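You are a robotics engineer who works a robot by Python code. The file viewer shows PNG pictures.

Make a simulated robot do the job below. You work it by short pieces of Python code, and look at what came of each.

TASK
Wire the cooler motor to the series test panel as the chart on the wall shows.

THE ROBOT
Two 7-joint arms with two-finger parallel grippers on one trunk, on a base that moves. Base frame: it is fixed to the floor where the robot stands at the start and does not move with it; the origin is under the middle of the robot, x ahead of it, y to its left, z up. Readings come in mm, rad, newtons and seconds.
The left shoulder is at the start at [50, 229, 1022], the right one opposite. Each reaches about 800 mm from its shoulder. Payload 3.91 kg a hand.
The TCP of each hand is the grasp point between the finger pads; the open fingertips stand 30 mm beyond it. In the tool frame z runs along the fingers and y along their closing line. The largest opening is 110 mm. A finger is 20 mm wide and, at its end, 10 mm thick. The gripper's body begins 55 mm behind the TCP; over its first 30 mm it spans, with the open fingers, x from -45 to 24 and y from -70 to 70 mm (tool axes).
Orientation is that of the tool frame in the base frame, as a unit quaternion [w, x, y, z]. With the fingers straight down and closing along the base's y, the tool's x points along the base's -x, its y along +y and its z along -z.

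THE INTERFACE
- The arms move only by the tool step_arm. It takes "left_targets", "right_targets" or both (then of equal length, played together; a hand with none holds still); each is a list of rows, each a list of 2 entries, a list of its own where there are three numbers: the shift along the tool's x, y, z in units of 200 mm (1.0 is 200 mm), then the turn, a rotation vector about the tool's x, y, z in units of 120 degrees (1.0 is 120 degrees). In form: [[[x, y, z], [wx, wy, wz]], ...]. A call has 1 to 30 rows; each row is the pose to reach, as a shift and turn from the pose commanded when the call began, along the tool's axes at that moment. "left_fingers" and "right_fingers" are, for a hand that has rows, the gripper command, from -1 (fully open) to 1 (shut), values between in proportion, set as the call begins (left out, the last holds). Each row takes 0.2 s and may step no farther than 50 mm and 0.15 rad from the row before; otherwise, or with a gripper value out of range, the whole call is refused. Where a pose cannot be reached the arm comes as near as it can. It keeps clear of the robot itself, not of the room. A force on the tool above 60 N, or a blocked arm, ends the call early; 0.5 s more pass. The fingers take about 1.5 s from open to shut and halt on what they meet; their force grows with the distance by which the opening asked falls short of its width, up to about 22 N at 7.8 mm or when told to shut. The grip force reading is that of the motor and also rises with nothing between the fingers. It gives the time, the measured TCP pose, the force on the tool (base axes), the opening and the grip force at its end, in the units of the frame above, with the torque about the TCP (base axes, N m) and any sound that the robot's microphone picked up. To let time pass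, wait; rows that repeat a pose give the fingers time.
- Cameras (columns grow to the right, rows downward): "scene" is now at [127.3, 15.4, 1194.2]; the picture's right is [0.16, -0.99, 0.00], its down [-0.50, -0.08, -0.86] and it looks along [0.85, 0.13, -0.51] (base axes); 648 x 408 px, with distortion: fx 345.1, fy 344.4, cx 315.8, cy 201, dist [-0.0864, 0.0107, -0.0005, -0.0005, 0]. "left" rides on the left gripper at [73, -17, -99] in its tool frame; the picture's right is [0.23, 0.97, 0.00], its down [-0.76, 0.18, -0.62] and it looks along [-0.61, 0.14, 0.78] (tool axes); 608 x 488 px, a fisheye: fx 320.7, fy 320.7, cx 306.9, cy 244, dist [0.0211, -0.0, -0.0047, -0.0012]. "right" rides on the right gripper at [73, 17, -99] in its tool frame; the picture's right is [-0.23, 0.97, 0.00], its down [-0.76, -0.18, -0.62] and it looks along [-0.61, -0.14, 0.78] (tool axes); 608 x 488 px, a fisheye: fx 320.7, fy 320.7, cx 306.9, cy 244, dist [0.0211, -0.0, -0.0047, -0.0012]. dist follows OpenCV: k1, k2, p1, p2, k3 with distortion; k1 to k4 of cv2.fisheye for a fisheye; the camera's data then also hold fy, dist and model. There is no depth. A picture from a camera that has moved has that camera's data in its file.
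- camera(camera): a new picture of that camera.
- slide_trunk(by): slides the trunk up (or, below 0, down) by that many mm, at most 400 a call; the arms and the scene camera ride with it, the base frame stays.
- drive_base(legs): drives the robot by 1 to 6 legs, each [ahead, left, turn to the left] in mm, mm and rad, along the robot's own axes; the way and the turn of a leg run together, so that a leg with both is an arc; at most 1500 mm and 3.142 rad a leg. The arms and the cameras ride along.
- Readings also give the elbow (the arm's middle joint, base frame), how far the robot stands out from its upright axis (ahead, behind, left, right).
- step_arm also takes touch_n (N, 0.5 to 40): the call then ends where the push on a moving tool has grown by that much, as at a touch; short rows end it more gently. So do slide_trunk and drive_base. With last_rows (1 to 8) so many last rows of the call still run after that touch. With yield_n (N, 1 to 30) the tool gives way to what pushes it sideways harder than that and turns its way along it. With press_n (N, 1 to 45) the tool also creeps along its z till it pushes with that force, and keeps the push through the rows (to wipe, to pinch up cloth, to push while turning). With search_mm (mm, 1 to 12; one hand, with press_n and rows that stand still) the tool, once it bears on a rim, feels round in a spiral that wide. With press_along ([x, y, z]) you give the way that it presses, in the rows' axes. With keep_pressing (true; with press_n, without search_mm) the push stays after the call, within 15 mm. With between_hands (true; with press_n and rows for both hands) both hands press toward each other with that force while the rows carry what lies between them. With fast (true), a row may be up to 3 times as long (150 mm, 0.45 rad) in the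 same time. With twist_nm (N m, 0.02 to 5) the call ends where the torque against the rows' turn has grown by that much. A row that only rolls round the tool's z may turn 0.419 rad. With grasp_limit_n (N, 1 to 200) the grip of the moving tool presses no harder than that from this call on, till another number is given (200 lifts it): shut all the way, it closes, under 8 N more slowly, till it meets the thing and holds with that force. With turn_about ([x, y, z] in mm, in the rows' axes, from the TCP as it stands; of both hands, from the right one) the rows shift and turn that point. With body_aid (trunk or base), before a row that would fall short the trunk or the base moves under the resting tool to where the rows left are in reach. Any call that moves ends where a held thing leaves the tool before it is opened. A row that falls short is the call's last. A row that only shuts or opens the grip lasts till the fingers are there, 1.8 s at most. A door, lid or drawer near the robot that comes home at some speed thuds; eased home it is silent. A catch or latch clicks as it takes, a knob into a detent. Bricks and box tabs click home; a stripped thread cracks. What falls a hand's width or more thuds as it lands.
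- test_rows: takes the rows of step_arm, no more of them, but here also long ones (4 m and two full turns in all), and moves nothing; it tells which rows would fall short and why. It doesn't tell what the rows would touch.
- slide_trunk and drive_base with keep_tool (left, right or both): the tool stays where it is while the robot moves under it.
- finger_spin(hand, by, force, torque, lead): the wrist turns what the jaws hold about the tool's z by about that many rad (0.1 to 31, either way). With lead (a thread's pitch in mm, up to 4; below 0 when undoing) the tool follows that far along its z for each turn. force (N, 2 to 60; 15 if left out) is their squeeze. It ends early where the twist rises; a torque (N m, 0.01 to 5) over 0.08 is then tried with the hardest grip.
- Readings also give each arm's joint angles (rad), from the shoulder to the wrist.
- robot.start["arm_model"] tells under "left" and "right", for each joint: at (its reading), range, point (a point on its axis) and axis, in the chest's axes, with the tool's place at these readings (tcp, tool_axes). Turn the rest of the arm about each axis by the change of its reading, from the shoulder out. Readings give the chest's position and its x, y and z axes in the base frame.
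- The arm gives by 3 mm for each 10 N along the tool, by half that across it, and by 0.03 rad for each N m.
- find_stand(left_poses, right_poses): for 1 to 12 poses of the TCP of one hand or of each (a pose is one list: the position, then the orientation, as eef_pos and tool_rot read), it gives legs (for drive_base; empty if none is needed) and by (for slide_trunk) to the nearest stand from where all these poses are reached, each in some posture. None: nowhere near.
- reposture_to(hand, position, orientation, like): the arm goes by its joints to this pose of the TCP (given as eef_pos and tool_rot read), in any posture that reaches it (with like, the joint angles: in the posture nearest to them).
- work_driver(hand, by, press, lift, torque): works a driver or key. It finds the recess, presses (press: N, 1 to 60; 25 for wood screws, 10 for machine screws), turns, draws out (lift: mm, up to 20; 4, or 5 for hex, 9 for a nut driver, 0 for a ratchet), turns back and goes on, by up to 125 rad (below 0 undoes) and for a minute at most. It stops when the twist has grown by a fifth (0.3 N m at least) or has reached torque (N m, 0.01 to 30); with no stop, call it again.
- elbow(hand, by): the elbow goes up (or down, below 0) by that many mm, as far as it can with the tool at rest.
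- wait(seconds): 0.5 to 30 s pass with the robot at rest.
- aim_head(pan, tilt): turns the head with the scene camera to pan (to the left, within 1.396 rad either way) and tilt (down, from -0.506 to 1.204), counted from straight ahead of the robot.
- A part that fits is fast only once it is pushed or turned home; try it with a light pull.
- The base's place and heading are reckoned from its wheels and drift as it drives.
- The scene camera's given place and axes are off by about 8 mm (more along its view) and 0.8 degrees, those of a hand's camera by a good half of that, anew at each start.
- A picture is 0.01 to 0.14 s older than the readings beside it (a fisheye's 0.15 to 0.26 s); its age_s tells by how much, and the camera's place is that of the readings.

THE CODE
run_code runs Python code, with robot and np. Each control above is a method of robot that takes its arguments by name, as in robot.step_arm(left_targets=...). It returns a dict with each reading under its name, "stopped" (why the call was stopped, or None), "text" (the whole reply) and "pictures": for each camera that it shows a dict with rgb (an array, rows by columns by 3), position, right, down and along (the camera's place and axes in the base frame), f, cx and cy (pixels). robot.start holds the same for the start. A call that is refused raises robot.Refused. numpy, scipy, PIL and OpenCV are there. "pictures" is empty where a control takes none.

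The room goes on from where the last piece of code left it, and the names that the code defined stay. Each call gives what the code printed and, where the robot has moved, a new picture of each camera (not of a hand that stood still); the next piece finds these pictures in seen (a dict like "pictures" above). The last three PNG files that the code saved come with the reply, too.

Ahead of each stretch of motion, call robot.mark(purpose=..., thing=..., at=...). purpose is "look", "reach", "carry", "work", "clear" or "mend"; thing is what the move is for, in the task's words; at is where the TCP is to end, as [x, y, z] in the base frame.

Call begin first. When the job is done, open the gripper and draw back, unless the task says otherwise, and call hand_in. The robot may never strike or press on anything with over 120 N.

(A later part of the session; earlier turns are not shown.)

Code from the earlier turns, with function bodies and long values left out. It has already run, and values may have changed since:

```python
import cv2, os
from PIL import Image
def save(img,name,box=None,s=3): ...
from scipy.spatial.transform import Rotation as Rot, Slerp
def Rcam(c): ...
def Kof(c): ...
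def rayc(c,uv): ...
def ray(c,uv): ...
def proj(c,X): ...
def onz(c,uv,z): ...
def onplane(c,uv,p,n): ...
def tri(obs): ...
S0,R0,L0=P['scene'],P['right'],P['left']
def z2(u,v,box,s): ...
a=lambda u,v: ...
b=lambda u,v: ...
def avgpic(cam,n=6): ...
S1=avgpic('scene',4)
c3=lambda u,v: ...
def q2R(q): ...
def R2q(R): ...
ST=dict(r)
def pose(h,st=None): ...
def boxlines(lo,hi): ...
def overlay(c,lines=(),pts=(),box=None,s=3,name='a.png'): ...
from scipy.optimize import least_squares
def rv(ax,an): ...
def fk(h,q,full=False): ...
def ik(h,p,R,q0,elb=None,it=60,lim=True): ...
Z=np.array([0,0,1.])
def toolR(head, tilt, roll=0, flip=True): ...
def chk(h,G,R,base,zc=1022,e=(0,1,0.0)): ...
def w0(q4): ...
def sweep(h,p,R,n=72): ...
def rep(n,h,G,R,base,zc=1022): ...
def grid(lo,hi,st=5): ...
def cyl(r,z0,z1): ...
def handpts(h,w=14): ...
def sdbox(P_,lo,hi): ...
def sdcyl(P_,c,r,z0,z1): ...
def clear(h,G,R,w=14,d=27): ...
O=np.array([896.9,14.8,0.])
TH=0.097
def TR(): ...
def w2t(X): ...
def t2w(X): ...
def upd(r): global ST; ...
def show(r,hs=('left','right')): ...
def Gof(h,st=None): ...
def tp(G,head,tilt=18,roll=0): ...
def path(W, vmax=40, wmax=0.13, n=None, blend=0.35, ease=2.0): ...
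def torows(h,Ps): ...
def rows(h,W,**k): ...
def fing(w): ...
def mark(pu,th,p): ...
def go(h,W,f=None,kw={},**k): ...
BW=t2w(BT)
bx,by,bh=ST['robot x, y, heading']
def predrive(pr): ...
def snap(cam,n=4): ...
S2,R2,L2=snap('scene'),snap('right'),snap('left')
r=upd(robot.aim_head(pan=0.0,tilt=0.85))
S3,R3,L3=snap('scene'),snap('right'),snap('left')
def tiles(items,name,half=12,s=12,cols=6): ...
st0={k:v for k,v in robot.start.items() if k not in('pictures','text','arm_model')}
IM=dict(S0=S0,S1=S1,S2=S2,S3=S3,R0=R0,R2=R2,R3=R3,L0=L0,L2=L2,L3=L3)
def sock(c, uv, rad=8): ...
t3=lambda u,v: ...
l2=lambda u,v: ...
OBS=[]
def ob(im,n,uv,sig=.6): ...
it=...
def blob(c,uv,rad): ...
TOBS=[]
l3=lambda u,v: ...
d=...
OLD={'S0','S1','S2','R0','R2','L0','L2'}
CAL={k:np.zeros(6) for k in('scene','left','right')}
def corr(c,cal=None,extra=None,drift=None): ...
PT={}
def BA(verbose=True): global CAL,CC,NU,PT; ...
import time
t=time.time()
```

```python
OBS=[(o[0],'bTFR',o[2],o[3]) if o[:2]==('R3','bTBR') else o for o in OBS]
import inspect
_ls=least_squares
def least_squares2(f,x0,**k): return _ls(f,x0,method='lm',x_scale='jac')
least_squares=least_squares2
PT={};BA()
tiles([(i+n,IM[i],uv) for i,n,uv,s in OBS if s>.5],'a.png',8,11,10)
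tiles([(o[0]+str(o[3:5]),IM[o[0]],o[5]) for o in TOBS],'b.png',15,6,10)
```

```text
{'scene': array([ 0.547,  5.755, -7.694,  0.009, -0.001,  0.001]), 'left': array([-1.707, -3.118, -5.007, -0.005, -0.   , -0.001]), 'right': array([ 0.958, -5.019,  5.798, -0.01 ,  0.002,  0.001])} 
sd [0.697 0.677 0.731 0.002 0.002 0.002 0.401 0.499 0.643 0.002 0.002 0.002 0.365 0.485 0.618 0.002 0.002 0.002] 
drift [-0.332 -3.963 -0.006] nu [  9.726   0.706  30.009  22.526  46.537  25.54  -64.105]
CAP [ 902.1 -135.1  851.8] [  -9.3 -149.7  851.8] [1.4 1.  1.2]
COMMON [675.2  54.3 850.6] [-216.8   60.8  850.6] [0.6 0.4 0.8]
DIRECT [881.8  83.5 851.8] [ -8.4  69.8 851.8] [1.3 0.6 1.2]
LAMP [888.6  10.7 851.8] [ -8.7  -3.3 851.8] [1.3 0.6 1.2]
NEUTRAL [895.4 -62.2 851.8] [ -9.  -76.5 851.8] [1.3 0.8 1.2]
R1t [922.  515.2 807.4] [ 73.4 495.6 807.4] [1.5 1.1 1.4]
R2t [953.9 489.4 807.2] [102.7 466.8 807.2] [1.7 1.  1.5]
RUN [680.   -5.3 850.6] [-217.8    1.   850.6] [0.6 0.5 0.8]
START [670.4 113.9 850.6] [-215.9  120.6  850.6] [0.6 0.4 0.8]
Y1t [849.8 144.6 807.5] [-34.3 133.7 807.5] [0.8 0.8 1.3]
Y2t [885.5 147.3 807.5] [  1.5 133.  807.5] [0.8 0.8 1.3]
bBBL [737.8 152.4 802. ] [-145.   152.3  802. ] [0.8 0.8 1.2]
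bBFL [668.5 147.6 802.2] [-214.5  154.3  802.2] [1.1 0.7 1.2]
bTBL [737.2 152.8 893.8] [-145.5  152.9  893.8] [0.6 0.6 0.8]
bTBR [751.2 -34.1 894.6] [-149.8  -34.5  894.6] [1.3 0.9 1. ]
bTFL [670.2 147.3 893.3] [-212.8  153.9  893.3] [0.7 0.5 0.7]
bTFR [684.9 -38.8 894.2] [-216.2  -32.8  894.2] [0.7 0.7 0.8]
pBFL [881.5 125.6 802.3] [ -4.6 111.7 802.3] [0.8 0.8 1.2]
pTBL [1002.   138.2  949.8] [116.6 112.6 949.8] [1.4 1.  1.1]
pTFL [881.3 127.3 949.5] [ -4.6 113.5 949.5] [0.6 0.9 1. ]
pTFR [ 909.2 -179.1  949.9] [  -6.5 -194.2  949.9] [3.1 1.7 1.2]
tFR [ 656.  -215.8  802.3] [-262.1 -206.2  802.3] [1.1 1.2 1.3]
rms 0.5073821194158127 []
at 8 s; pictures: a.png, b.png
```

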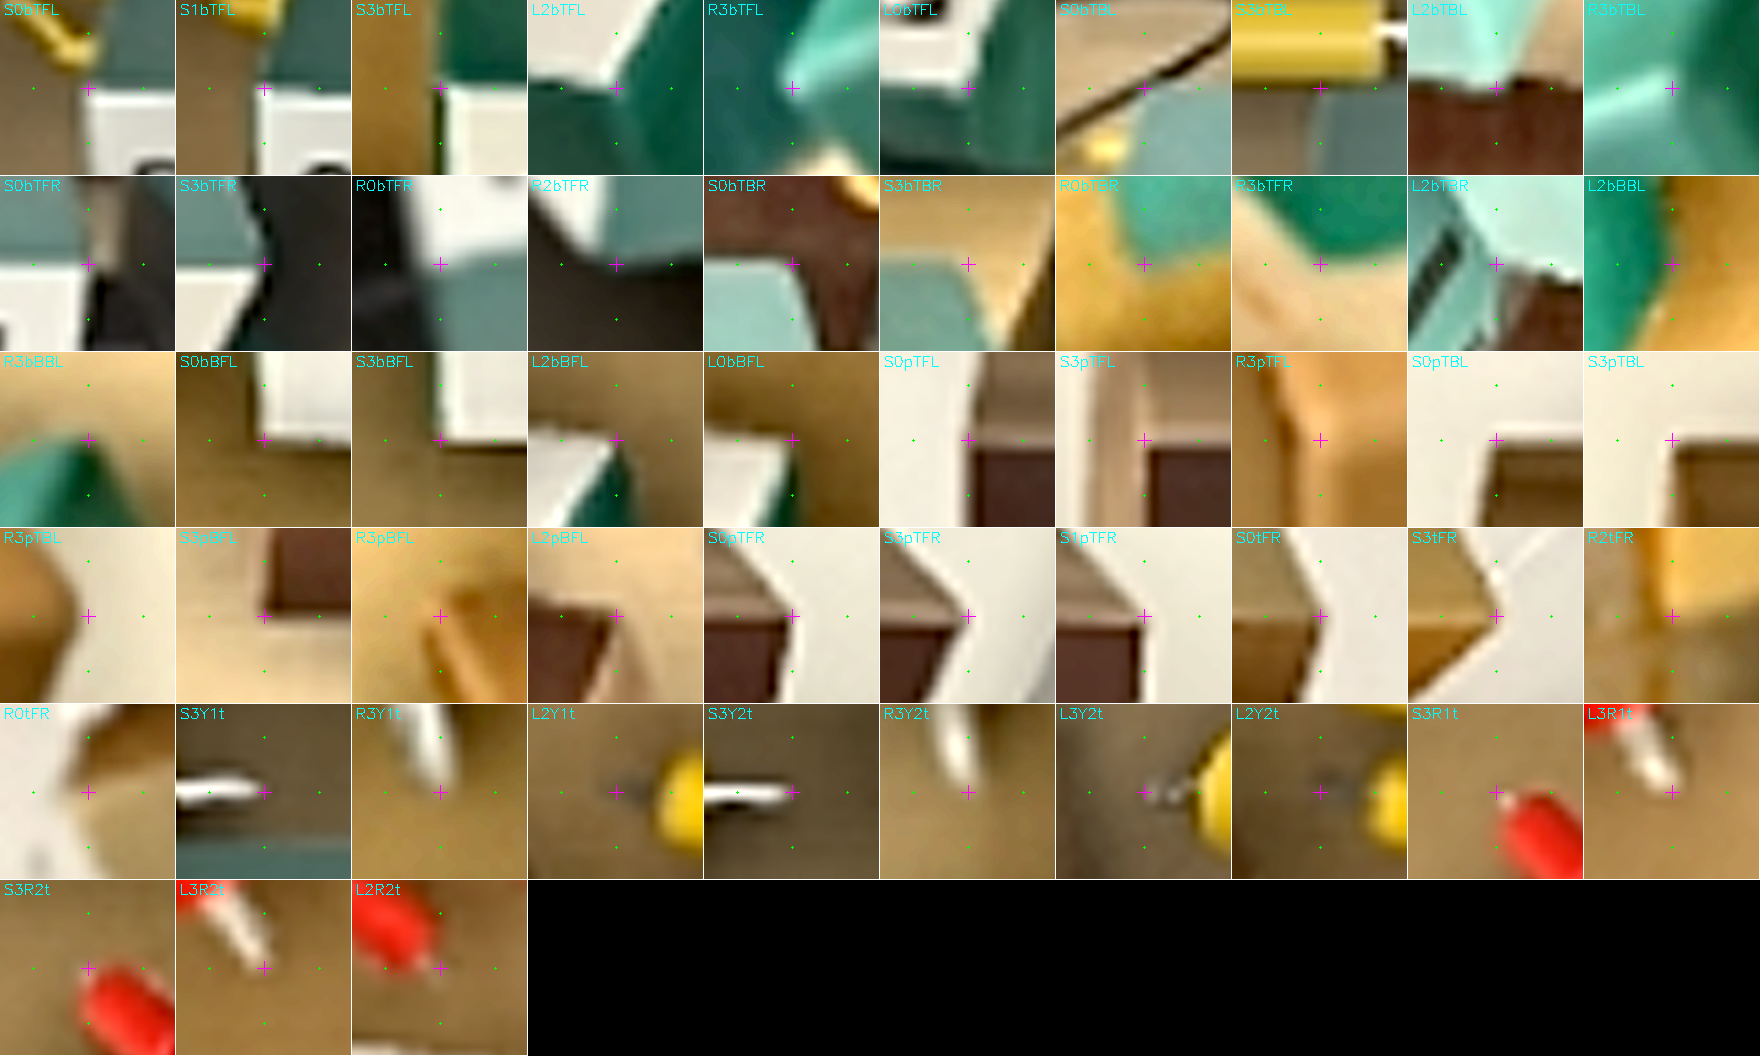

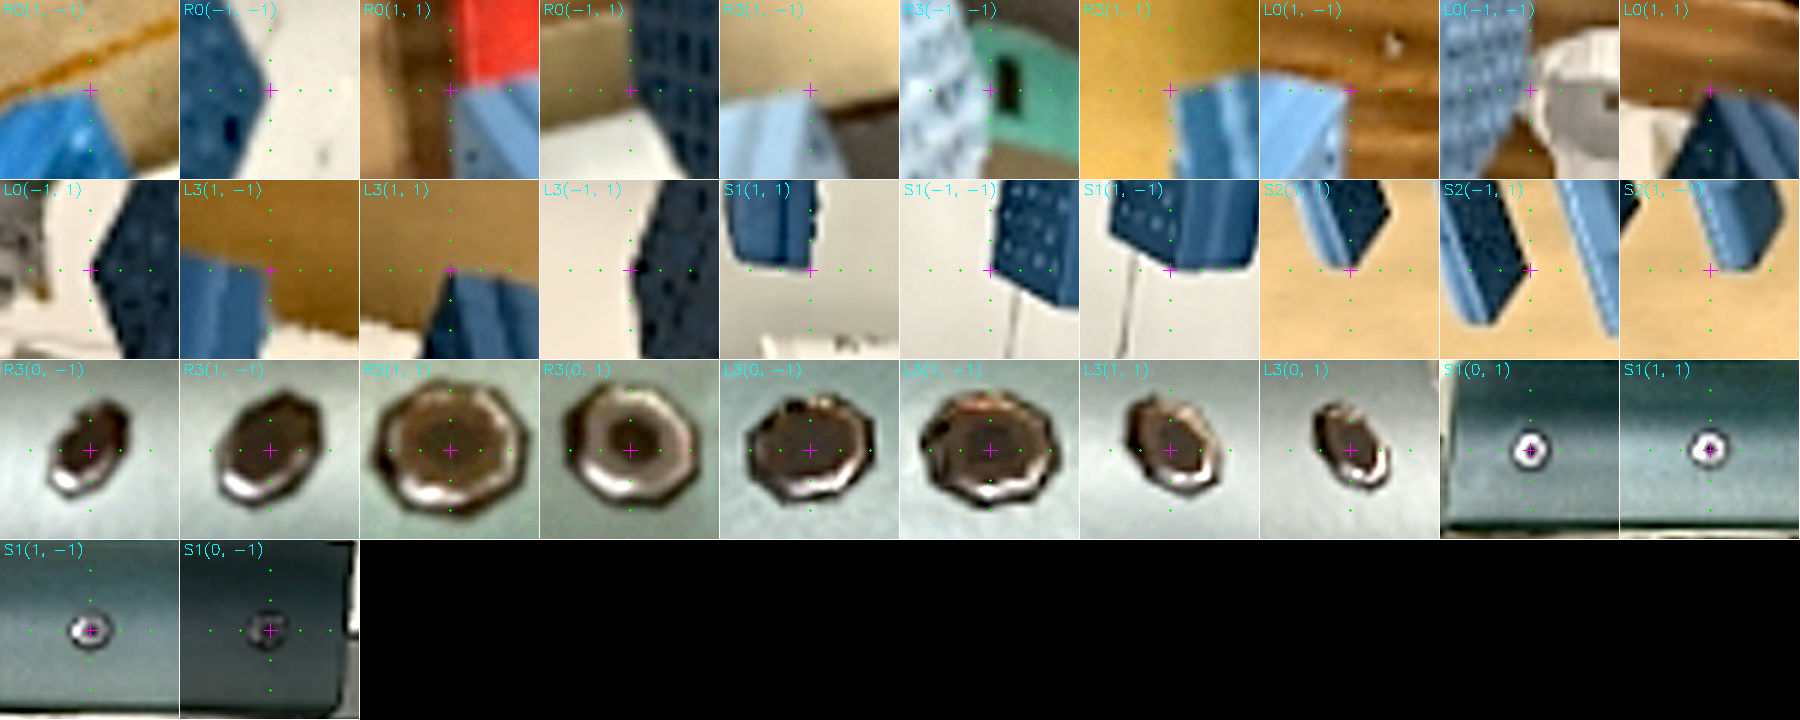

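```python
O=np.array([888.6,10.7,0]);TH=0.090
ZP=807.5
def circ(c,d,r,n=24):
    d=d/np.linalg.norm(d);e1=np.cross(d,Z if abs(d[2])<.9 else [1,0,0]);e1/=np.linalg.norm(e1);e2=np.cross(d,e1);t=np.linspace(0,2*np.pi,n+1)
    return c+r*(np.outer(np.cos(t),e1)+np.outer(np.sin(t),e2))
PLG=dict(r=7,L=30,pin=15,boot=10)
def pluglines(C,d):
    r_,L_=PLG['r'],PLG['L'];out=[(C-d*(L_/2+PLG['boot']),C+d*(L_/2+PLG['pin']))]
    for s,rr in ((L_/2,r_),(-L_/2,r_),(L_/2+PLG['pin'],1.5),(-L_/2-PLG['boot'],4)):
        X=circ(C+d*s,d,rr,16);out+=list(zip(X[:-1],X[1:]))
    return out
def dirv(hd,pt=0): return np.array([np.cos(hd)*np.cos(pt),np.sin(hd)*np.cos(pt),np.sin(pt)])
from scipy.ndimage import map_coordinates,gaussian_filter
from scipy.optimize import minimize
def score(c,col):
    im=c['rgb'].astype(float);R_,G_,B_=im[...,0],im[...,1],im[...,2]
    if col=='y':s=((R_+G_)/2-B_)/((R_+G_)/2+B_+10);s=(s-.25)/.3
    elif col=='r':s=(R_-G_)/(R_+G_+10);s=(s-.12)/.35
    else:s=(R_-B_)/(R_+B_+10);s=(.17-s)/.17
    return gaussian_filter(np.clip(s,0,1),.5)
def fitplug(cs,col,C,hd,free=(0,1,3),pt=0):
    S=[score(c,col) for c in cs];x0=np.r_[C,hd*20,pt*20,PLG['r'],PLG['L']].astype(float);free=list(free)
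    def cost(y):
        x=x0.copy();x[free]=y;d=dirv(x[3]/20,x[4]/20);X=np.vstack([circ(x[:3]+d*x[6]/2,d,x[5]),circ(x[:3]-d*x[6]/2,d,x[5])]);tot=0
        for c,s in zip(cs,S):
            H=cv2.convexHull(proj(c,X).astype(np.float32))[:,0].astype(float);H=np.vstack([H,H[:1]]);l=np.r_[0,np.cumsum(np.linalg.norm(np.diff(H,axis=0),axis=1))]
            t=np.linspace(0,l[-1],120,endpoint=False);p=np.stack([np.interp(t,l,H[:,k]) for k in(0,1)],1);tg=np.roll(p,-1,0)-np.roll(p,1,0);nn=np.stack([tg[:,1],-tg[:,0]],1);nn/=np.linalg.norm(nn,axis=1)[:,None]
            nn*=np.sign(((p-p.mean(0))*nn).sum(1))[:,None]
            for k in (.7,1.5,2.5):
                tot+=(map_coordinates(s,(p+nn*k).T[::-1],order=1,mode='nearest')-map_coordinates(s,(p-nn*k).T[::-1],order=1,mode='nearest')).mean()
        return tot/len(cs)/3
    y=x0[free]
    for rep_ in range(2):
        o=minimize(cost,y,method='Nelder-Mead',options=dict(initial_simplex=np.vstack([y,y+np.eye(len(y))*1.5]),xatol=.02,fatol=1e-4));y=o.x
    x=x0.copy();x[free]=y
    print(col,'C',w2t(x[:3]).round(1),'hd',round(np.degrees(x[3]/20-TH),1),'pt',round(np.degrees(x[4]/20),1),'r,L',x[5:].round(1),'cost',round(o.fun,2))
    return x[:3],x[3]/20,x[4]/20
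def guess(c,front,back,z=None):
    A,B=onz(c,front,z or ZP),onz(c,back,z or ZP);d=A-B;return (A+B)/2,np.arctan2(d[1],d[0])
PG={}
for n,col,ims,g in [('Y1','y',['R3','S3'],guess(CC['R3'],t3(928,128),t3(909,40))),('Y2','y',['R3','S3','L3'],guess(CC['R3'],t3(1052,106),t3(1041,16))),
  ('R1','r',['L3','S3'],guess(CC['L3'],t3(942,412),t3(906,358))),('R2','r',['L3','S3'],guess(CC['L3'],t3(847,447),t3(812,398))),
  ('B1','k',['S3','L0'],guess(CC['S3'],t3(515,675),t3(551,632))),('B2','k',['S3','L2'],guess(CC['S3'],t3(584,701),t3(619,655)))]:
    print(n);fitplug([CC[i] for i in ims],col,*g,free=(0,1,2,3,5,6));PG[n]=fitplug([CC[i] for i in ims],col,*g)
L=sum([pluglines(C,dirv(h_,p_)) for C,h_,p_ in PG.values()],[])
sb=tri([(CC['S0'],a(1355,548)),(CC['R0'],b(266,628)),(CC['S3'],t3(1632,413)),(CC['R2'],(580,193))]);st=tri([(CC['S0'],a(1377,416)),(CC['S3'],t3(1696,297)),(CC['R2'],(607,234))])
print(w2t(sb[0]),sb[1],w2t(st[0]),st[1])
m=sb[0].copy()
for z,r_ in ((905,63),(920,50),(850,64)):
    m[2]=z;X=circ(m,Z,r_);L+=list(zip(X[:-1],X[1:]))
overlay(CC['S3'],L,[],(110,80,600,260),4,'a.png');overlay(CC['R3'],L,[],(250,0,400,330),4,'b.png');overlay(CC['R2'],L,[],(450,60,608,260),5,'c.png')
```

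```text
Y1
y C [-27.4 165.5 807.6] hd -90.8 pt 0.0 r,L [ 6.9 27.2] cost -0.59
y C [-27.4 166.2 807.5] hd -90.8 pt 0.0 r,L [ 7. 30.] cost -0.56
Y2
y C [  9.  163.5 806.8] hd -90.4 pt 0.0 r,L [ 7.2 26.4] cost -0.65
y C [  8.7 164.  807.5] hd -89.9 pt 0.0 r,L [ 7. 30.] cost -0.6
R1
r C [ 61.4 480.3 802.5] hd 45.5 pt 0.0 r,L [ 6.6 28.5] cost -0.69
r C [ 56.9 478.4 807.5] hd 45.7 pt 0.0 r,L [ 7. 30.] cost -0.62
R2
r C [ 89.9 451.9 803.3] hd 45.7 pt 0.0 r,L [ 6.7 27.9] cost -0.69
r C [ 85.5 450.5 807.5] hd 45.0 pt 0.0 r,L [ 7. 30.] cost -0.63
B1
k C [-155.9  335.3  805.9] hd 157.8 pt 0.0 r,L [ 4.4 20.6] cost -0.48
k C [-162.4  334.6  807.5] hd 169.2 pt 0.0 r,L [ 7. 30.] cost -0.25
B2
k C [-174.1  300.1  807.5] hd 154.0 pt 0.0 r,L [ 4.7 25.9] cost -0.47
k C [-172.2  297.1  807.5] hd 145.3 pt 0.0 r,L [ 7. 30.] cost -0.27
[-146.695 -110.161  934.2  ] [0.6, 2.2, 0.8, 1.7] [-140.582 -112.52   983.2  ] [1.7, 1.7, 1.5]
at 8 s; pictures: a.png, b.png, c.png
```

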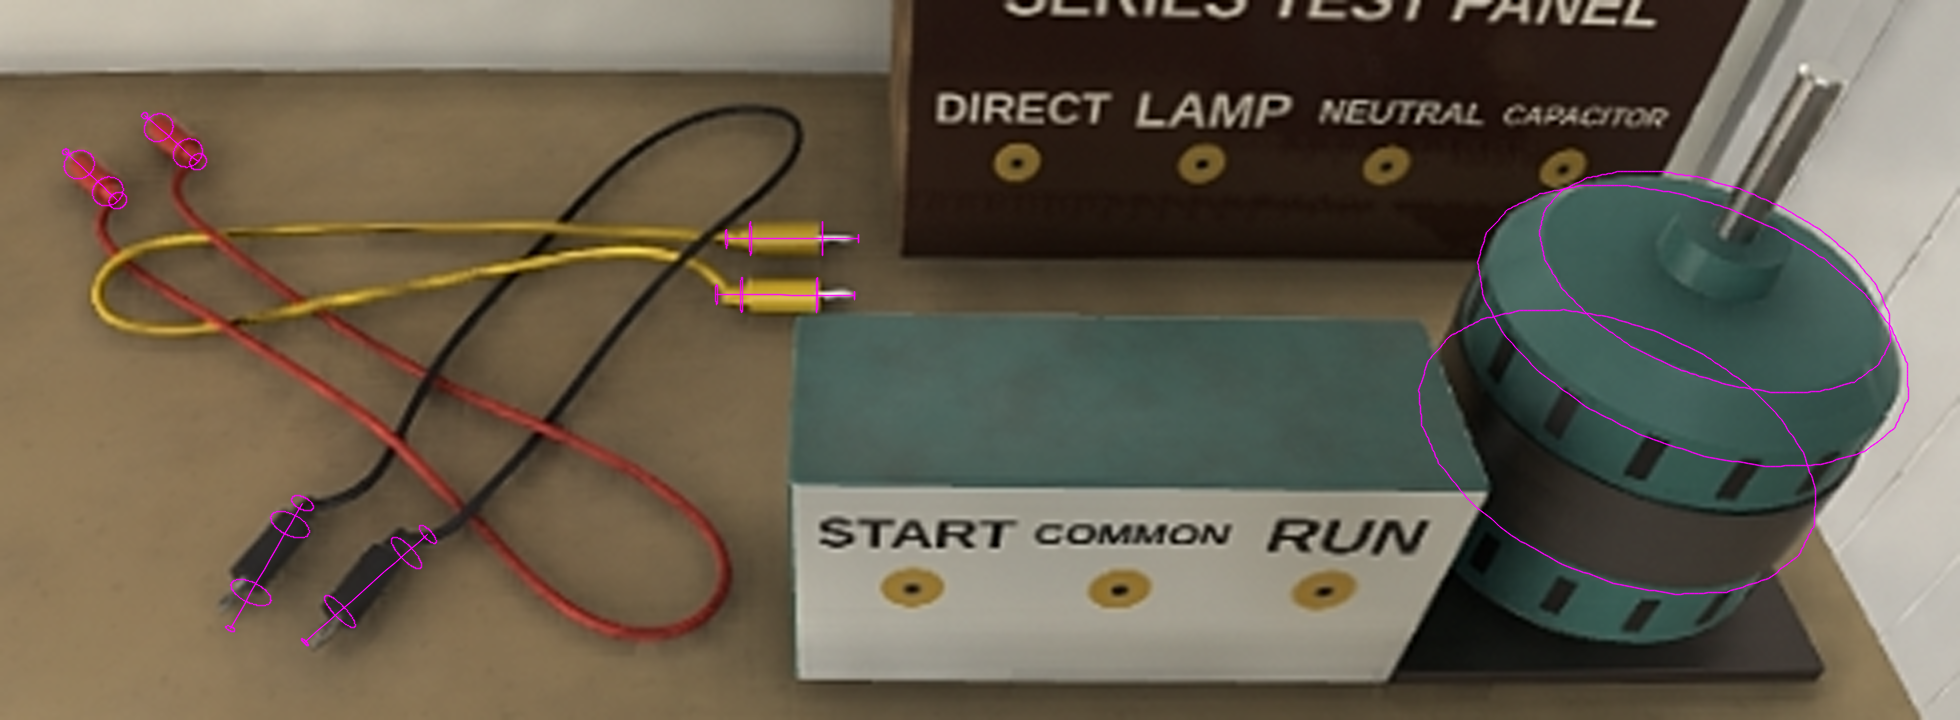

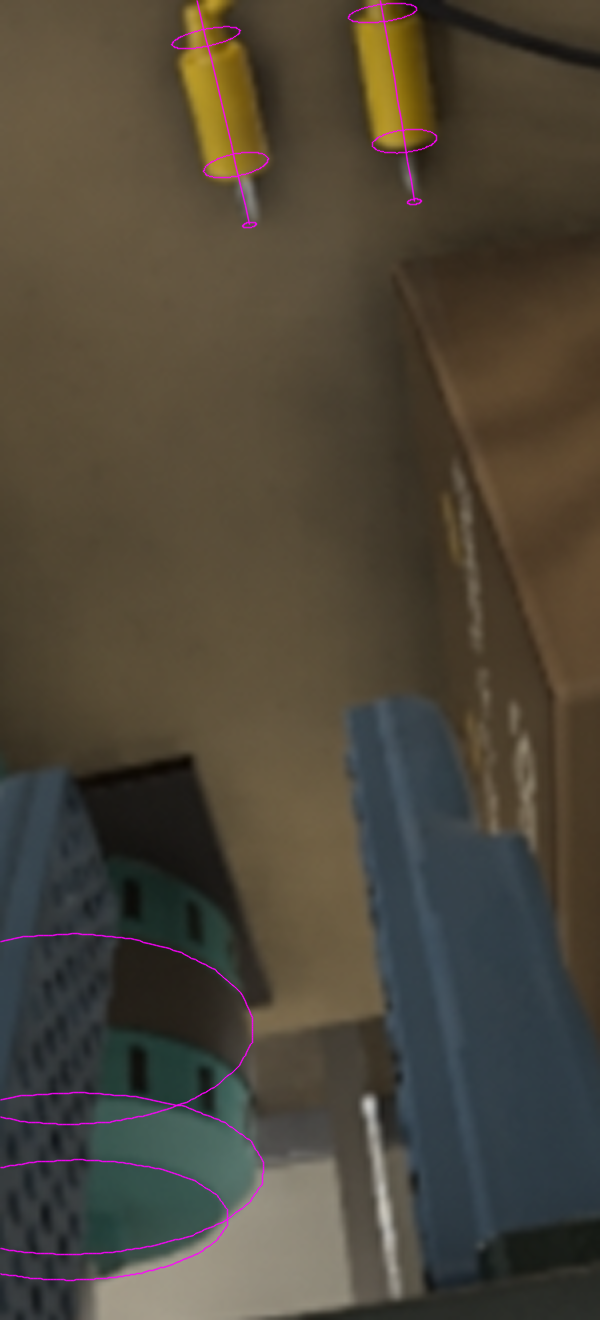

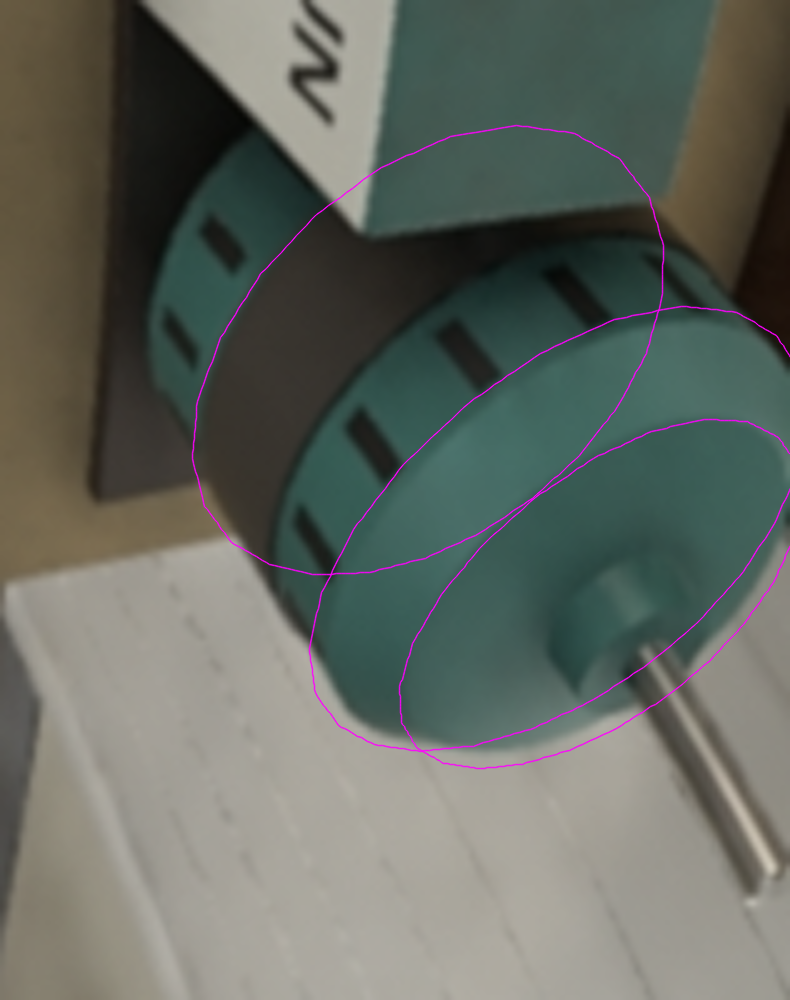

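```python
PLG.update(L=27.5,pin=15.5)
print('back edge',[w2t(onz(CC['S3'],t3(*p),801)).round() for p in [(300,295),(700,293),(990,297)]],[w2t(onz(CC['L3'],t3(*p),801)).round() for p in [(95,369),(700,508),(1300,690)]],w2t(onz(CC['R3'],t3(1478,60),801)))
print('chart corner',[ (w2t(x[0]),x[1]) for x in [tri([(CC['S1'],c3(320,555)),(CC['L3'],(0,350))])]])
MC=(-146,-110)
ENV={'panel':lambda P_:sdbox(P_,(1,-191,800),(126,117,951)),'motor':lambda P_:np.minimum(np.minimum(sdcyl(P_,MC,63,800,905),sdcyl(P_,MC,50,800,921)),sdcyl(P_,MC,57,800,913)),
 'shaft':lambda P_:np.minimum(sdcyl(P_,MC,17,800,935),sdcyl(P_,MC,7,800,987)),'box':lambda P_:sdbox(P_,(-208,-31,800),(-138,157,895)),
 'lamp':lambda P_:sdcyl(P_,(52,32),30,943,1075),'cap':lambda P_:sdbox(P_,(25,-150,943),(75,-68,992)),'wall':lambda P_:130-P_[:,0]}
def handpts(h,w=14):
    sg=-1 if h=='left' else 1
    A=np.array([[-.23*sg,.97,0],[-.76,-.18*sg,-.62],[-.61,-.14*sg,.78]]).T
    cam=grid((-14,-14,-14),(14,14,14),4)@A.T+np.array([82,19*sg,-110])
    return {'fing':np.vstack([grid((-10,w/2,-55),(10,w/2+13,30)),grid((-10,-w/2-13,-55),(10,-w/2,30))]),'body':grid((-24,-59,-100),(24,59,-55)),
     'bump':grid((-45,-27,-100),(-24,27,-60)),'cam':cam,'flange':cyl(42,-108,-230)}
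for n,h,v,sg in [('CAP','right',-146.5,-1),('NEU','left',-73,1),('LAMP','left',0,1)]:
    for t in (19,22):
        for ro in (15,30,35,40):
            R=toolR(0,t,sg*ro);res={}
            for u in (-17,-28,-39):
                for d,k,e in clear(h,(u,v,851.5),R): res[(k,e)]=min(res.get((k,e),999),d)
            print(n,t,ro,sorted([(d,k) for k,d in res.items() if k[0]!='fing'])[:3])
print(clear('left',(84,448,808),toolR(45,21),29)[:3],clear('left',(55,476,808),toolR(45,21),29)[:3],clear('right',(-27,169,808),toolR(-91,21),29)[:3])
```

```text
back edge [array([160., 592., 801.]), array([151., 312., 801.]), array([144., 121., 801.])] [array([145., 100., 801.]), array([155., 410., 801.]), array([164., 710., 801.])] [147.92  149.887 801.   ]
chart corner [(array([  29.574,  321.041, 1094.8  ]), [9.8, 9.8])]
CAP 19 15 [(4, ('bump', 'panel')), (12, ('cam', 'motor')), (12, ('cam', 'shaft'))]
CAP 19 30 [(4, ('bump', 'panel')), (17, ('cam', 'motor')), (21, ('body', 'motor'))]
CAP 19 35 [(4, ('bump', 'panel')), (20, ('cam', 'motor')), (22, ('body', 'panel'))]
CAP 19 40 [(4, ('bump', 'panel')), (22, ('body', 'panel')), (23, ('cam', 'motor'))]
CAP 22 15 [(6, ('cam', 'motor')), (8, ('body', 'motor')), (8, ('cam', 'shaft'))]
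CAP 22 30 [(9, ('bump', 'panel')), (11, ('cam', 'motor')), (17, ('body', 'motor'))]
CAP 22 35 [(9, ('bump', 'panel')), (14, ('cam', 'motor')), (20, ('body', 'motor'))]
CAP 22 40 [(9, ('bump', 'panel')), (17, ('cam', 'motor')), (22, ('body', 'motor'))]
NEU 19 15 [(4, ('bump', 'panel')), (12, ('cam', 'motor')), (12, ('cam', 'shaft'))]
NEU 19 30 [(4, ('bump', 'panel')), (17, ('cam', 'motor')), (21, ('body', 'motor'))]
NEU 19 35 [(4, ('bump', 'panel')), (20, ('cam', 'motor')), (22, ('body', 'panel'))]
NEU 19 40 [(4, ('bump', 'panel')), (22, ('body', 'panel')), (23, ('cam', 'motor'))]
NEU 22 15 [(6, ('cam', 'motor')), (8, ('body', 'motor')), (8, ('cam', 'shaft'))]
NEU 22 30 [(9, ('bump', 'panel')), (11, ('cam', 'motor')), (17, ('body', 'motor'))]
NEU 22 35 [(9, ('bump', 'panel')), (14, ('cam', 'motor')), (20, ('body', 'motor'))]
NEU 22 40 [(9, ('bump', 'panel')), (17, ('cam', 'motor')), (19, ('cam', 'box'))]
LAMP 19 15 [(4, ('bump', 'panel')), (22, ('body', 'panel')), (25, ('bump', 'lamp'))]
LAMP 19 30 [(4, ('bump', 'panel')), (22, ('body', 'panel')), (25, ('bump', 'lamp'))]
LAMP 19 35 [(4, ('bump', 'panel')), (22, ('body', 'panel')), (25, ('bump', 'lamp'))]
LAMP 19 40 [(4, ('bump', 'panel')), (22, ('body', 'panel')), (23, ('flange', 'panel'))]
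LAMP 22 15 [(9, ('bump', 'panel')), (26, ('body', 'panel')), (30, ('bump', 'lamp'))]
LAMP 22 30 [(9, ('bump', 'panel')), (25, ('cam', 'box')), (26, ('body', 'panel'))]
LAMP 22 35 [(9, ('bump', 'panel')), (22, ('cam', 'box')), (26, ('body', 'panel'))]
LAMP 22 40 [(9, ('bump', 'panel')), (19, ('cam', 'box')), (26, ('body', 'panel'))]
[(9, 'body', 'wall'), (19, 'bump', 'wall'), (19, 'fing', 'wall')] [(38, 'body', 'wall'), (48, 'bump', 'wall'), (48, 'fing', 'wall')] [(41, 'bump', 'panel'), (41, 'fing', 'panel'), (56, 'body', 'box')]
at 8 s; pictures: none, as the robot has not moved
```

```python
TI=22
def gp(C,hd,dz=0,tilt=TI,back=3.0):
    G=w2t(C-dirv(hd)*back);G[2]+=dz;return tp(G,np.degrees(hd-TH),tilt)
PG['Y1']=fitplug([CC['R3'],CC['S3']],'y',*PG['Y1'][:2]);PG['R2']=fitplug([CC['L3']],'r',*PG['R2'][:2])
PL=gp(*PG['R2'][:2],dz=28);PR=gp(*PG['Y1'][:2],dz=28)
def both(WL,WR,kw={},test=False,**k):
    n=max(len(rows('left',WL,**k)),len(rows('right',WR,**k)));a_=dict(left_targets=rows('left',WL,n=n,**k),right_targets=rows('right',WR,n=n,**k))
    t=robot.test_rows(**a_)['text']
    if test or 'every row' not in t: print(n,t);return
    r=upd(robot.step_arm(**a_,**kw));show(r);return r
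mark('reach','yellow and red leads',PR[0])
both([PL],[PR])
def snaps(k,cams=('scene','left','right')):
    out=[]
    for cam in cams:
        n=cam[0].upper()+str(k);IM[n]=snap(cam);CC[n]=corr(IM[n]);out.append(CC[n])
    return out
S,Lc,Rc=snaps(4)
fitplug([Rc,S],'y',*PG['Y1'][:2],free=(0,1,2,3,5,6));fitplug([Rc,CC['R3']],'y',*PG['Y1'][:2],free=(0,1,2,3));y1=fitplug([Rc],'y',*PG['Y1'][:2])
fitplug([Lc,S],'r',*PG['R2'][:2],free=(0,1,2,3,5,6));fitplug([Lc,CC['L3']],'r',*PG['R2'][:2],free=(0,1,2,3));r2=fitplug([Lc],'r',*PG['R2'][:2])
overlay(Rc,pluglines(y1[0],dirv(y1[1])),[],(220,80,400,240),6,'a.png');overlay(Lc,pluglines(r2[0],dirv(r2[1])),[],(220,80,400,240),6,'b.png')
```

```text
y C [-27.3 165.5 807.5] hd -91.5 pt 0.0 r,L [ 7.  27.5] cost -0.58
r C [ 86.6 451.6 807.5] hd 46.0 pt 0.0 r,L [ 7.  27.5] cost -0.66
8 left hand would fall short: row 7, 8 (row 7: joint 1, 2 at its end (1 is at the shoulder); short by 20.0 mm and 0.07 rad; another posture of the arm reaches the last pose; with body_aid the robot looks for a place from which the rows are in reach)
y C [-27.2 164.5 807.8] hd -90.3 pt 0.0 r,L [ 7.  26.1] cost -0.57
y C [-27.4 159.5 793.2] hd -91.8 pt 0.0 r,L [ 7.  27.5] cost -0.61
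y C [-27.1 164.2 807.5] hd -92.0 pt 0.0 r,L [ 7.  27.5] cost -0.59
r C [ 89.5 452.3 803.9] hd 45.7 pt 0.0 r,L [ 6.7 28.1] cost -0.69
r C [ 95.8 452.5 796.4] hd 46.4 pt 0.0 r,L [ 7.  27.5] cost -0.67
r C [ 86.8 452.1 807.5] hd 45.9 pt 0.0 r,L [ 7.  27.5] cost -0.66
at 8 s; pictures: scene, a.png, b.png
```

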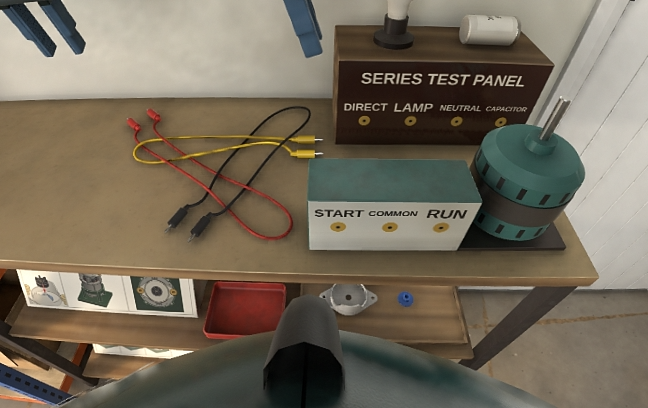

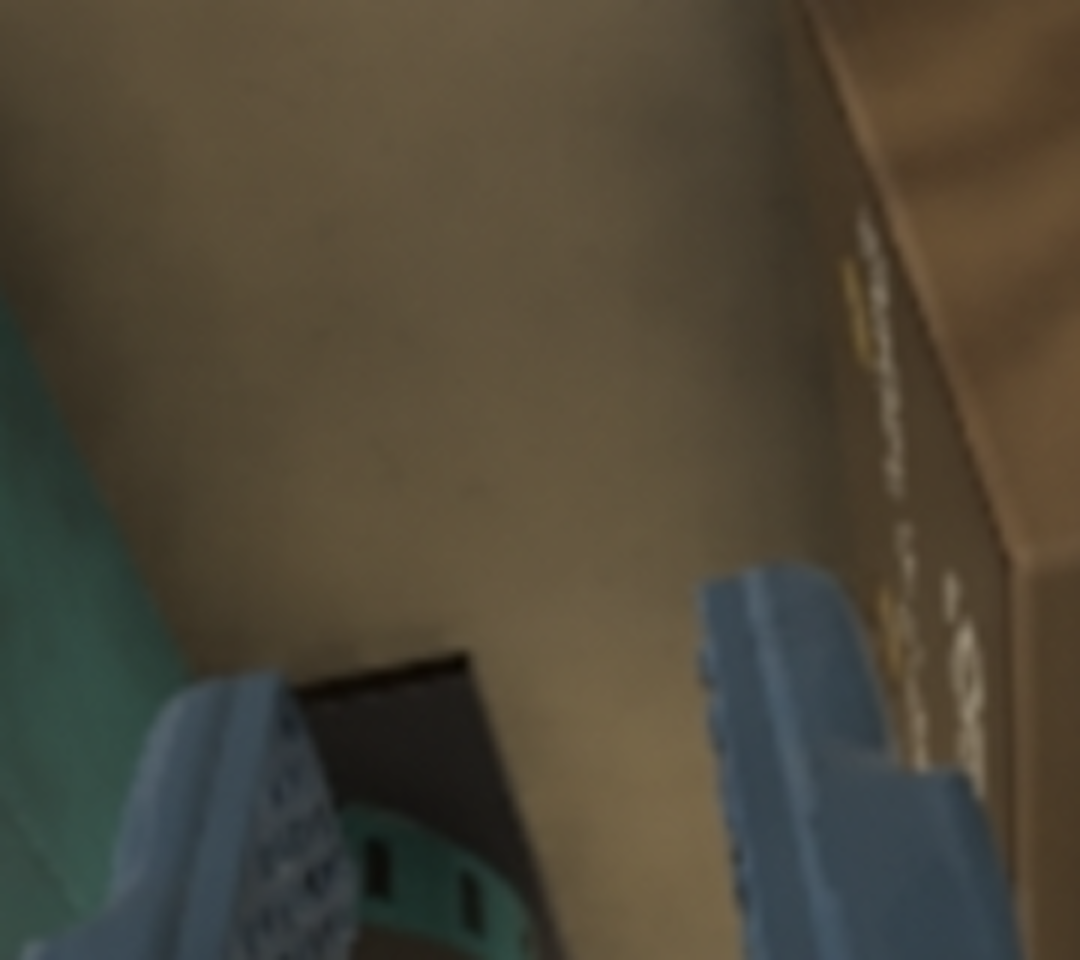

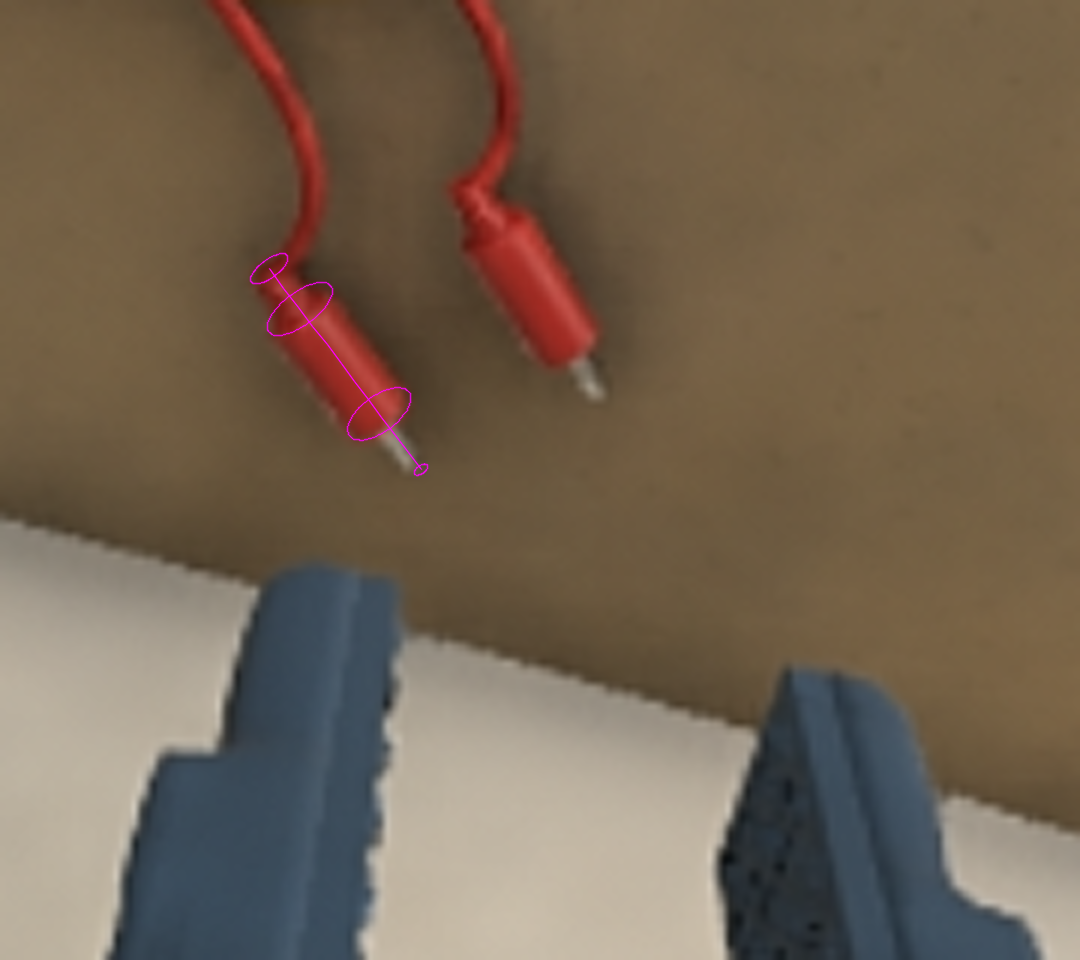

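```python
def chest(st=None):
    st=st or ST;return np.array(st['chest position'],float),np.array(st['chest axes'],float).T
print(chest(),pose('left')[0]);c0,Rc0=chest();print(c0+Rc0@fk('left',ST['left_joint angles'])[0])
def sols(h,pr):
    c0,Rc0=chest();Rc0=Rot.from_matrix(Rc0).as_matrix();return sweep(h,Rc0.T@(pr[0]-c0),Rc0.T@pr[1])
PL1=tp((55,440,915),46,TI)
q0=np.array(ST['left_joint angles'])
for q,m_,e in sols('left',PL1):
    if m_>.2:
        Gs=[]
        for t in np.linspace(0,1,11):
            p,R=fk('left',q0+(q-q0)*t);Gs.append(w2t(c0+Rc0@(p+R[:,2]*30)))
        Gs=np.array(Gs);print(q.round(2),round(m_,2),e.round(),Gs.min(0).round(),Gs.max(0).round())
```

```text
(array([ 323.4,  107.1, 1021.2]), array([[ 0.996, -0.093,  0.   ],
       [ 0.093,  0.996,  0.   ],
       [ 0.   ,  0.   ,  1.   ]])) [ 809.6  473.8 1014.9]
[ 810.327  473.981 1014.318]
[ 1.63  0.63 -1.36  1.29 -1.98  1.76 -1.77] 0.24 [311. 395.  21.] [-138.  441.  795.] [  56.  737. 1007.]
[ 1.7   0.64 -1.47  1.29 -1.91  1.71 -1.75] 0.29 [309. 397.  35.] [-137.  441.  794.] [  56.  733. 1007.]
[ 1.76  0.64 -1.58  1.29 -1.84  1.66 -1.73] 0.34 [306. 398.  49.] [-136.  441.  792.] [  56.  729. 1006.]
[ 1.82  0.64 -1.69  1.29 -1.77  1.61 -1.72] 0.4 [303. 397.  63.] [-135.  441.  789.] [  56.  725. 1006.]
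[ 1.89  0.63 -1.79  1.29 -1.7   1.56 -1.71] 0.45 [301. 395.  78.] [-133.  441.  786.] [  56.  720. 1005.]
[ 1.95  0.61 -1.9   1.29 -1.63  1.51 -1.71] 0.5 [298. 392.  92.] [-131.  441.  783.] [  56.  718. 1004.]
[ 2.01  0.59 -2.    1.29 -1.56  1.45 -1.71] 0.55 [296. 387. 105.] [-129.  441.  780.] [  56.  716. 1003.]
[ 2.06  0.57 -2.1   1.29 -1.49  1.4  -1.71] 0.46 [293. 382. 118.] [-127.  433.  777.] [  56.  713. 1002.]
[ 2.11  0.54 -2.2   1.29 -1.42  1.35 -1.72] 0.37 [291. 375. 131.] [-126.  424.  772.] [  56.  710. 1000.]
[ 2.16  0.51 -2.29  1.29 -1.35  1.29 -1.73] 0.27 [289. 367. 143.] [-125.  414.  767.] [ 56. 706. 999.]
at 8 s; pictures: none, as the robot has not moved
```

```python
PL1=tp((5,470,925),40,TI)
q=max(sols('left',PL1),key=lambda x:x[1])[0];print(q)
mark('reach','red lead',PL1[0])
try:
    r=upd(robot.reposture_to(hand='left',position=PL1[0].tolist(),orientation=R2q(PL1[1]),like=q.tolist()));show(r)
except robot.Refused as e: print('refused',e)
```

```text
[ 2.112  0.804 -2.027  1.561 -1.582  1.454 -1.752]
t 14.0 stopped None
left tcp [844.  471.5 951.3] G [  4.8 469.5 926.3] F [0.9, -1.1, 0.6] T [-0.03, -0.02, 0.0] open 28.8 0.1 
   q [2.128, 0.799, -2.051, 1.56, -1.573, 1.44, -1.749] elb [-308.  586. 1136.]
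right tcp [ 831.3  163.5 1015.1] G [-43.3 149.  989.4] F [-0.1, -0.9, 0.1] T [0.03, 0.01, 0.01] open 28.9 0.0 
   q [2.194, -0.222, -2.173, 0.813, -0.853, 1.778, -0.764] elb [-255.    6. 1186.]
{'trunk travel left (down, up)': [-242.0, 261.0], 'robot x, y, heading': [317.3, 105.8, 0.091], 'stands out': [590.0, 295.0, 511.0, 295.0], 'chest position': [323.5, 107.0, 1020.7], 'head pan, tilt': [0.0, 0.852]}
at 14 s; pictures: scene, left
```

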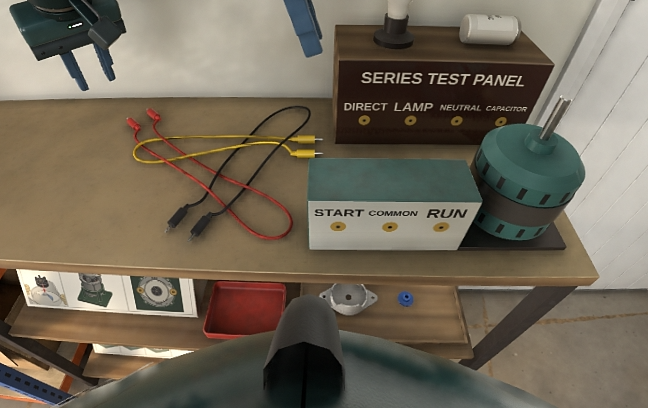

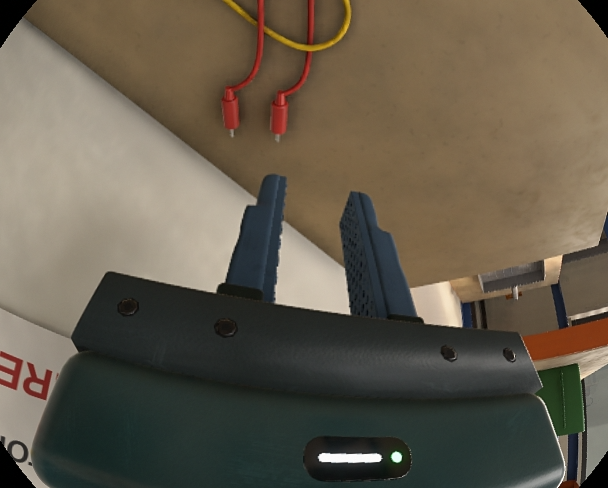

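```python
(Lc,)=snaps(5,('left',))
fitplug([Lc,CC['S4']],'r',*PG['R2'][:2],free=(0,1,2,3,5,6));PG['R2']=fitplug([Lc],'r',*PG['R2'][:2])
PL=gp(*PG['R2'][:2],dz=24);PR=gp(*PG['Y1'][:2],dz=24)
mark('reach','yellow and red leads',PR[0])
if both([PL],[PR]):
    S,Lc,Rc=snaps(6)
    fitplug([Rc,CC['S3']],'y',*PG['Y1'][:2],free=(0,1,2,3,5,6));fitplug([Rc,CC['R3']],'y',*PG['Y1'][:2],free=(0,1,2,3));y1=fitplug([Rc],'y',*PG['Y1'][:2])
    fitplug([Lc,CC['S3']],'r',*PG['R2'][:2],free=(0,1,2,3,5,6));fitplug([Lc,CC['L3'],CC['L5']],'r',*PG['R2'][:2],free=(0,1,2,3));r2=fitplug([Lc],'r',*PG['R2'][:2])
    overlay(Rc,pluglines(y1[0],dirv(y1[1])),[],(220,80,400,240),6,'a.png');overlay(Lc,pluglines(r2[0],dirv(r2[1])),[],(220,80,400,240),6,'b.png')
```

```text
r C [ 88.1 452.  804.1] hd 46.6 pt 0.0 r,L [ 6.5 27.6] cost -0.67
r C [ 85.5 450.6 807.5] hd 46.8 pt 0.0 r,L [ 7.  27.5] cost -0.57
t 15.9 stopped None
left tcp [926.7 456.4 854.4] G [ 84.8 447.8 829.3] F [0.7, 0.2, -0.3] T [0.0, 0.01, 0.01] open 28.8 0.0 
   q [1.84, 0.531, -2.063, 1.145, -1.595, 1.285, -1.716] elb [-239.  519. 1086.]
right tcp [844.2 188.3 856.8] G [-28.5 170.8 831.8] F [1.2, -0.6, -0.2] T [0.01, 0.0, 0.0] open 28.9 0.0 
   q [1.824, -0.304, -2.122, 0.745, -1.159, 1.67, -0.625] elb [-221.   27. 1086.]
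{'trunk travel left (down, up)': [-242.0, 261.0], 'robot x, y, heading': [317.3, 105.8, 0.091], 'stands out': [675.0, 295.0, 443.0, 295.0], 'chest position': [323.4, 107.1, 1021.3], 'head pan, tilt': [0.0, 0.852]}
y C [-25.9 166.6 805.7] hd -90.6 pt 0.0 r,L [ 6.4 26.3] cost -0.51
y C [-27.  161.2 799.8] hd -91.6 pt 0.0 r,L [ 7.  27.5] cost -0.49
y C [-26.5 166.6 807.5] hd -96.3 pt 0.0 r,L [ 7.  27.5] cost -0.23
r C [ 88.7 451.4 803.6] hd 46.0 pt 0.0 r,L [ 6.5 27.9] cost -0.61
r C [ 89.3 452.  803. ] hd 46.3 pt 0.0 r,L [ 7.  27.5] cost -0.56
r C [ 86.5 447.7 807.5] hd 46.7 pt 0.0 r,L [ 7.  27.5] cost -0.38
at 16 s; pictures: scene, right, left, a.png, b.png
```

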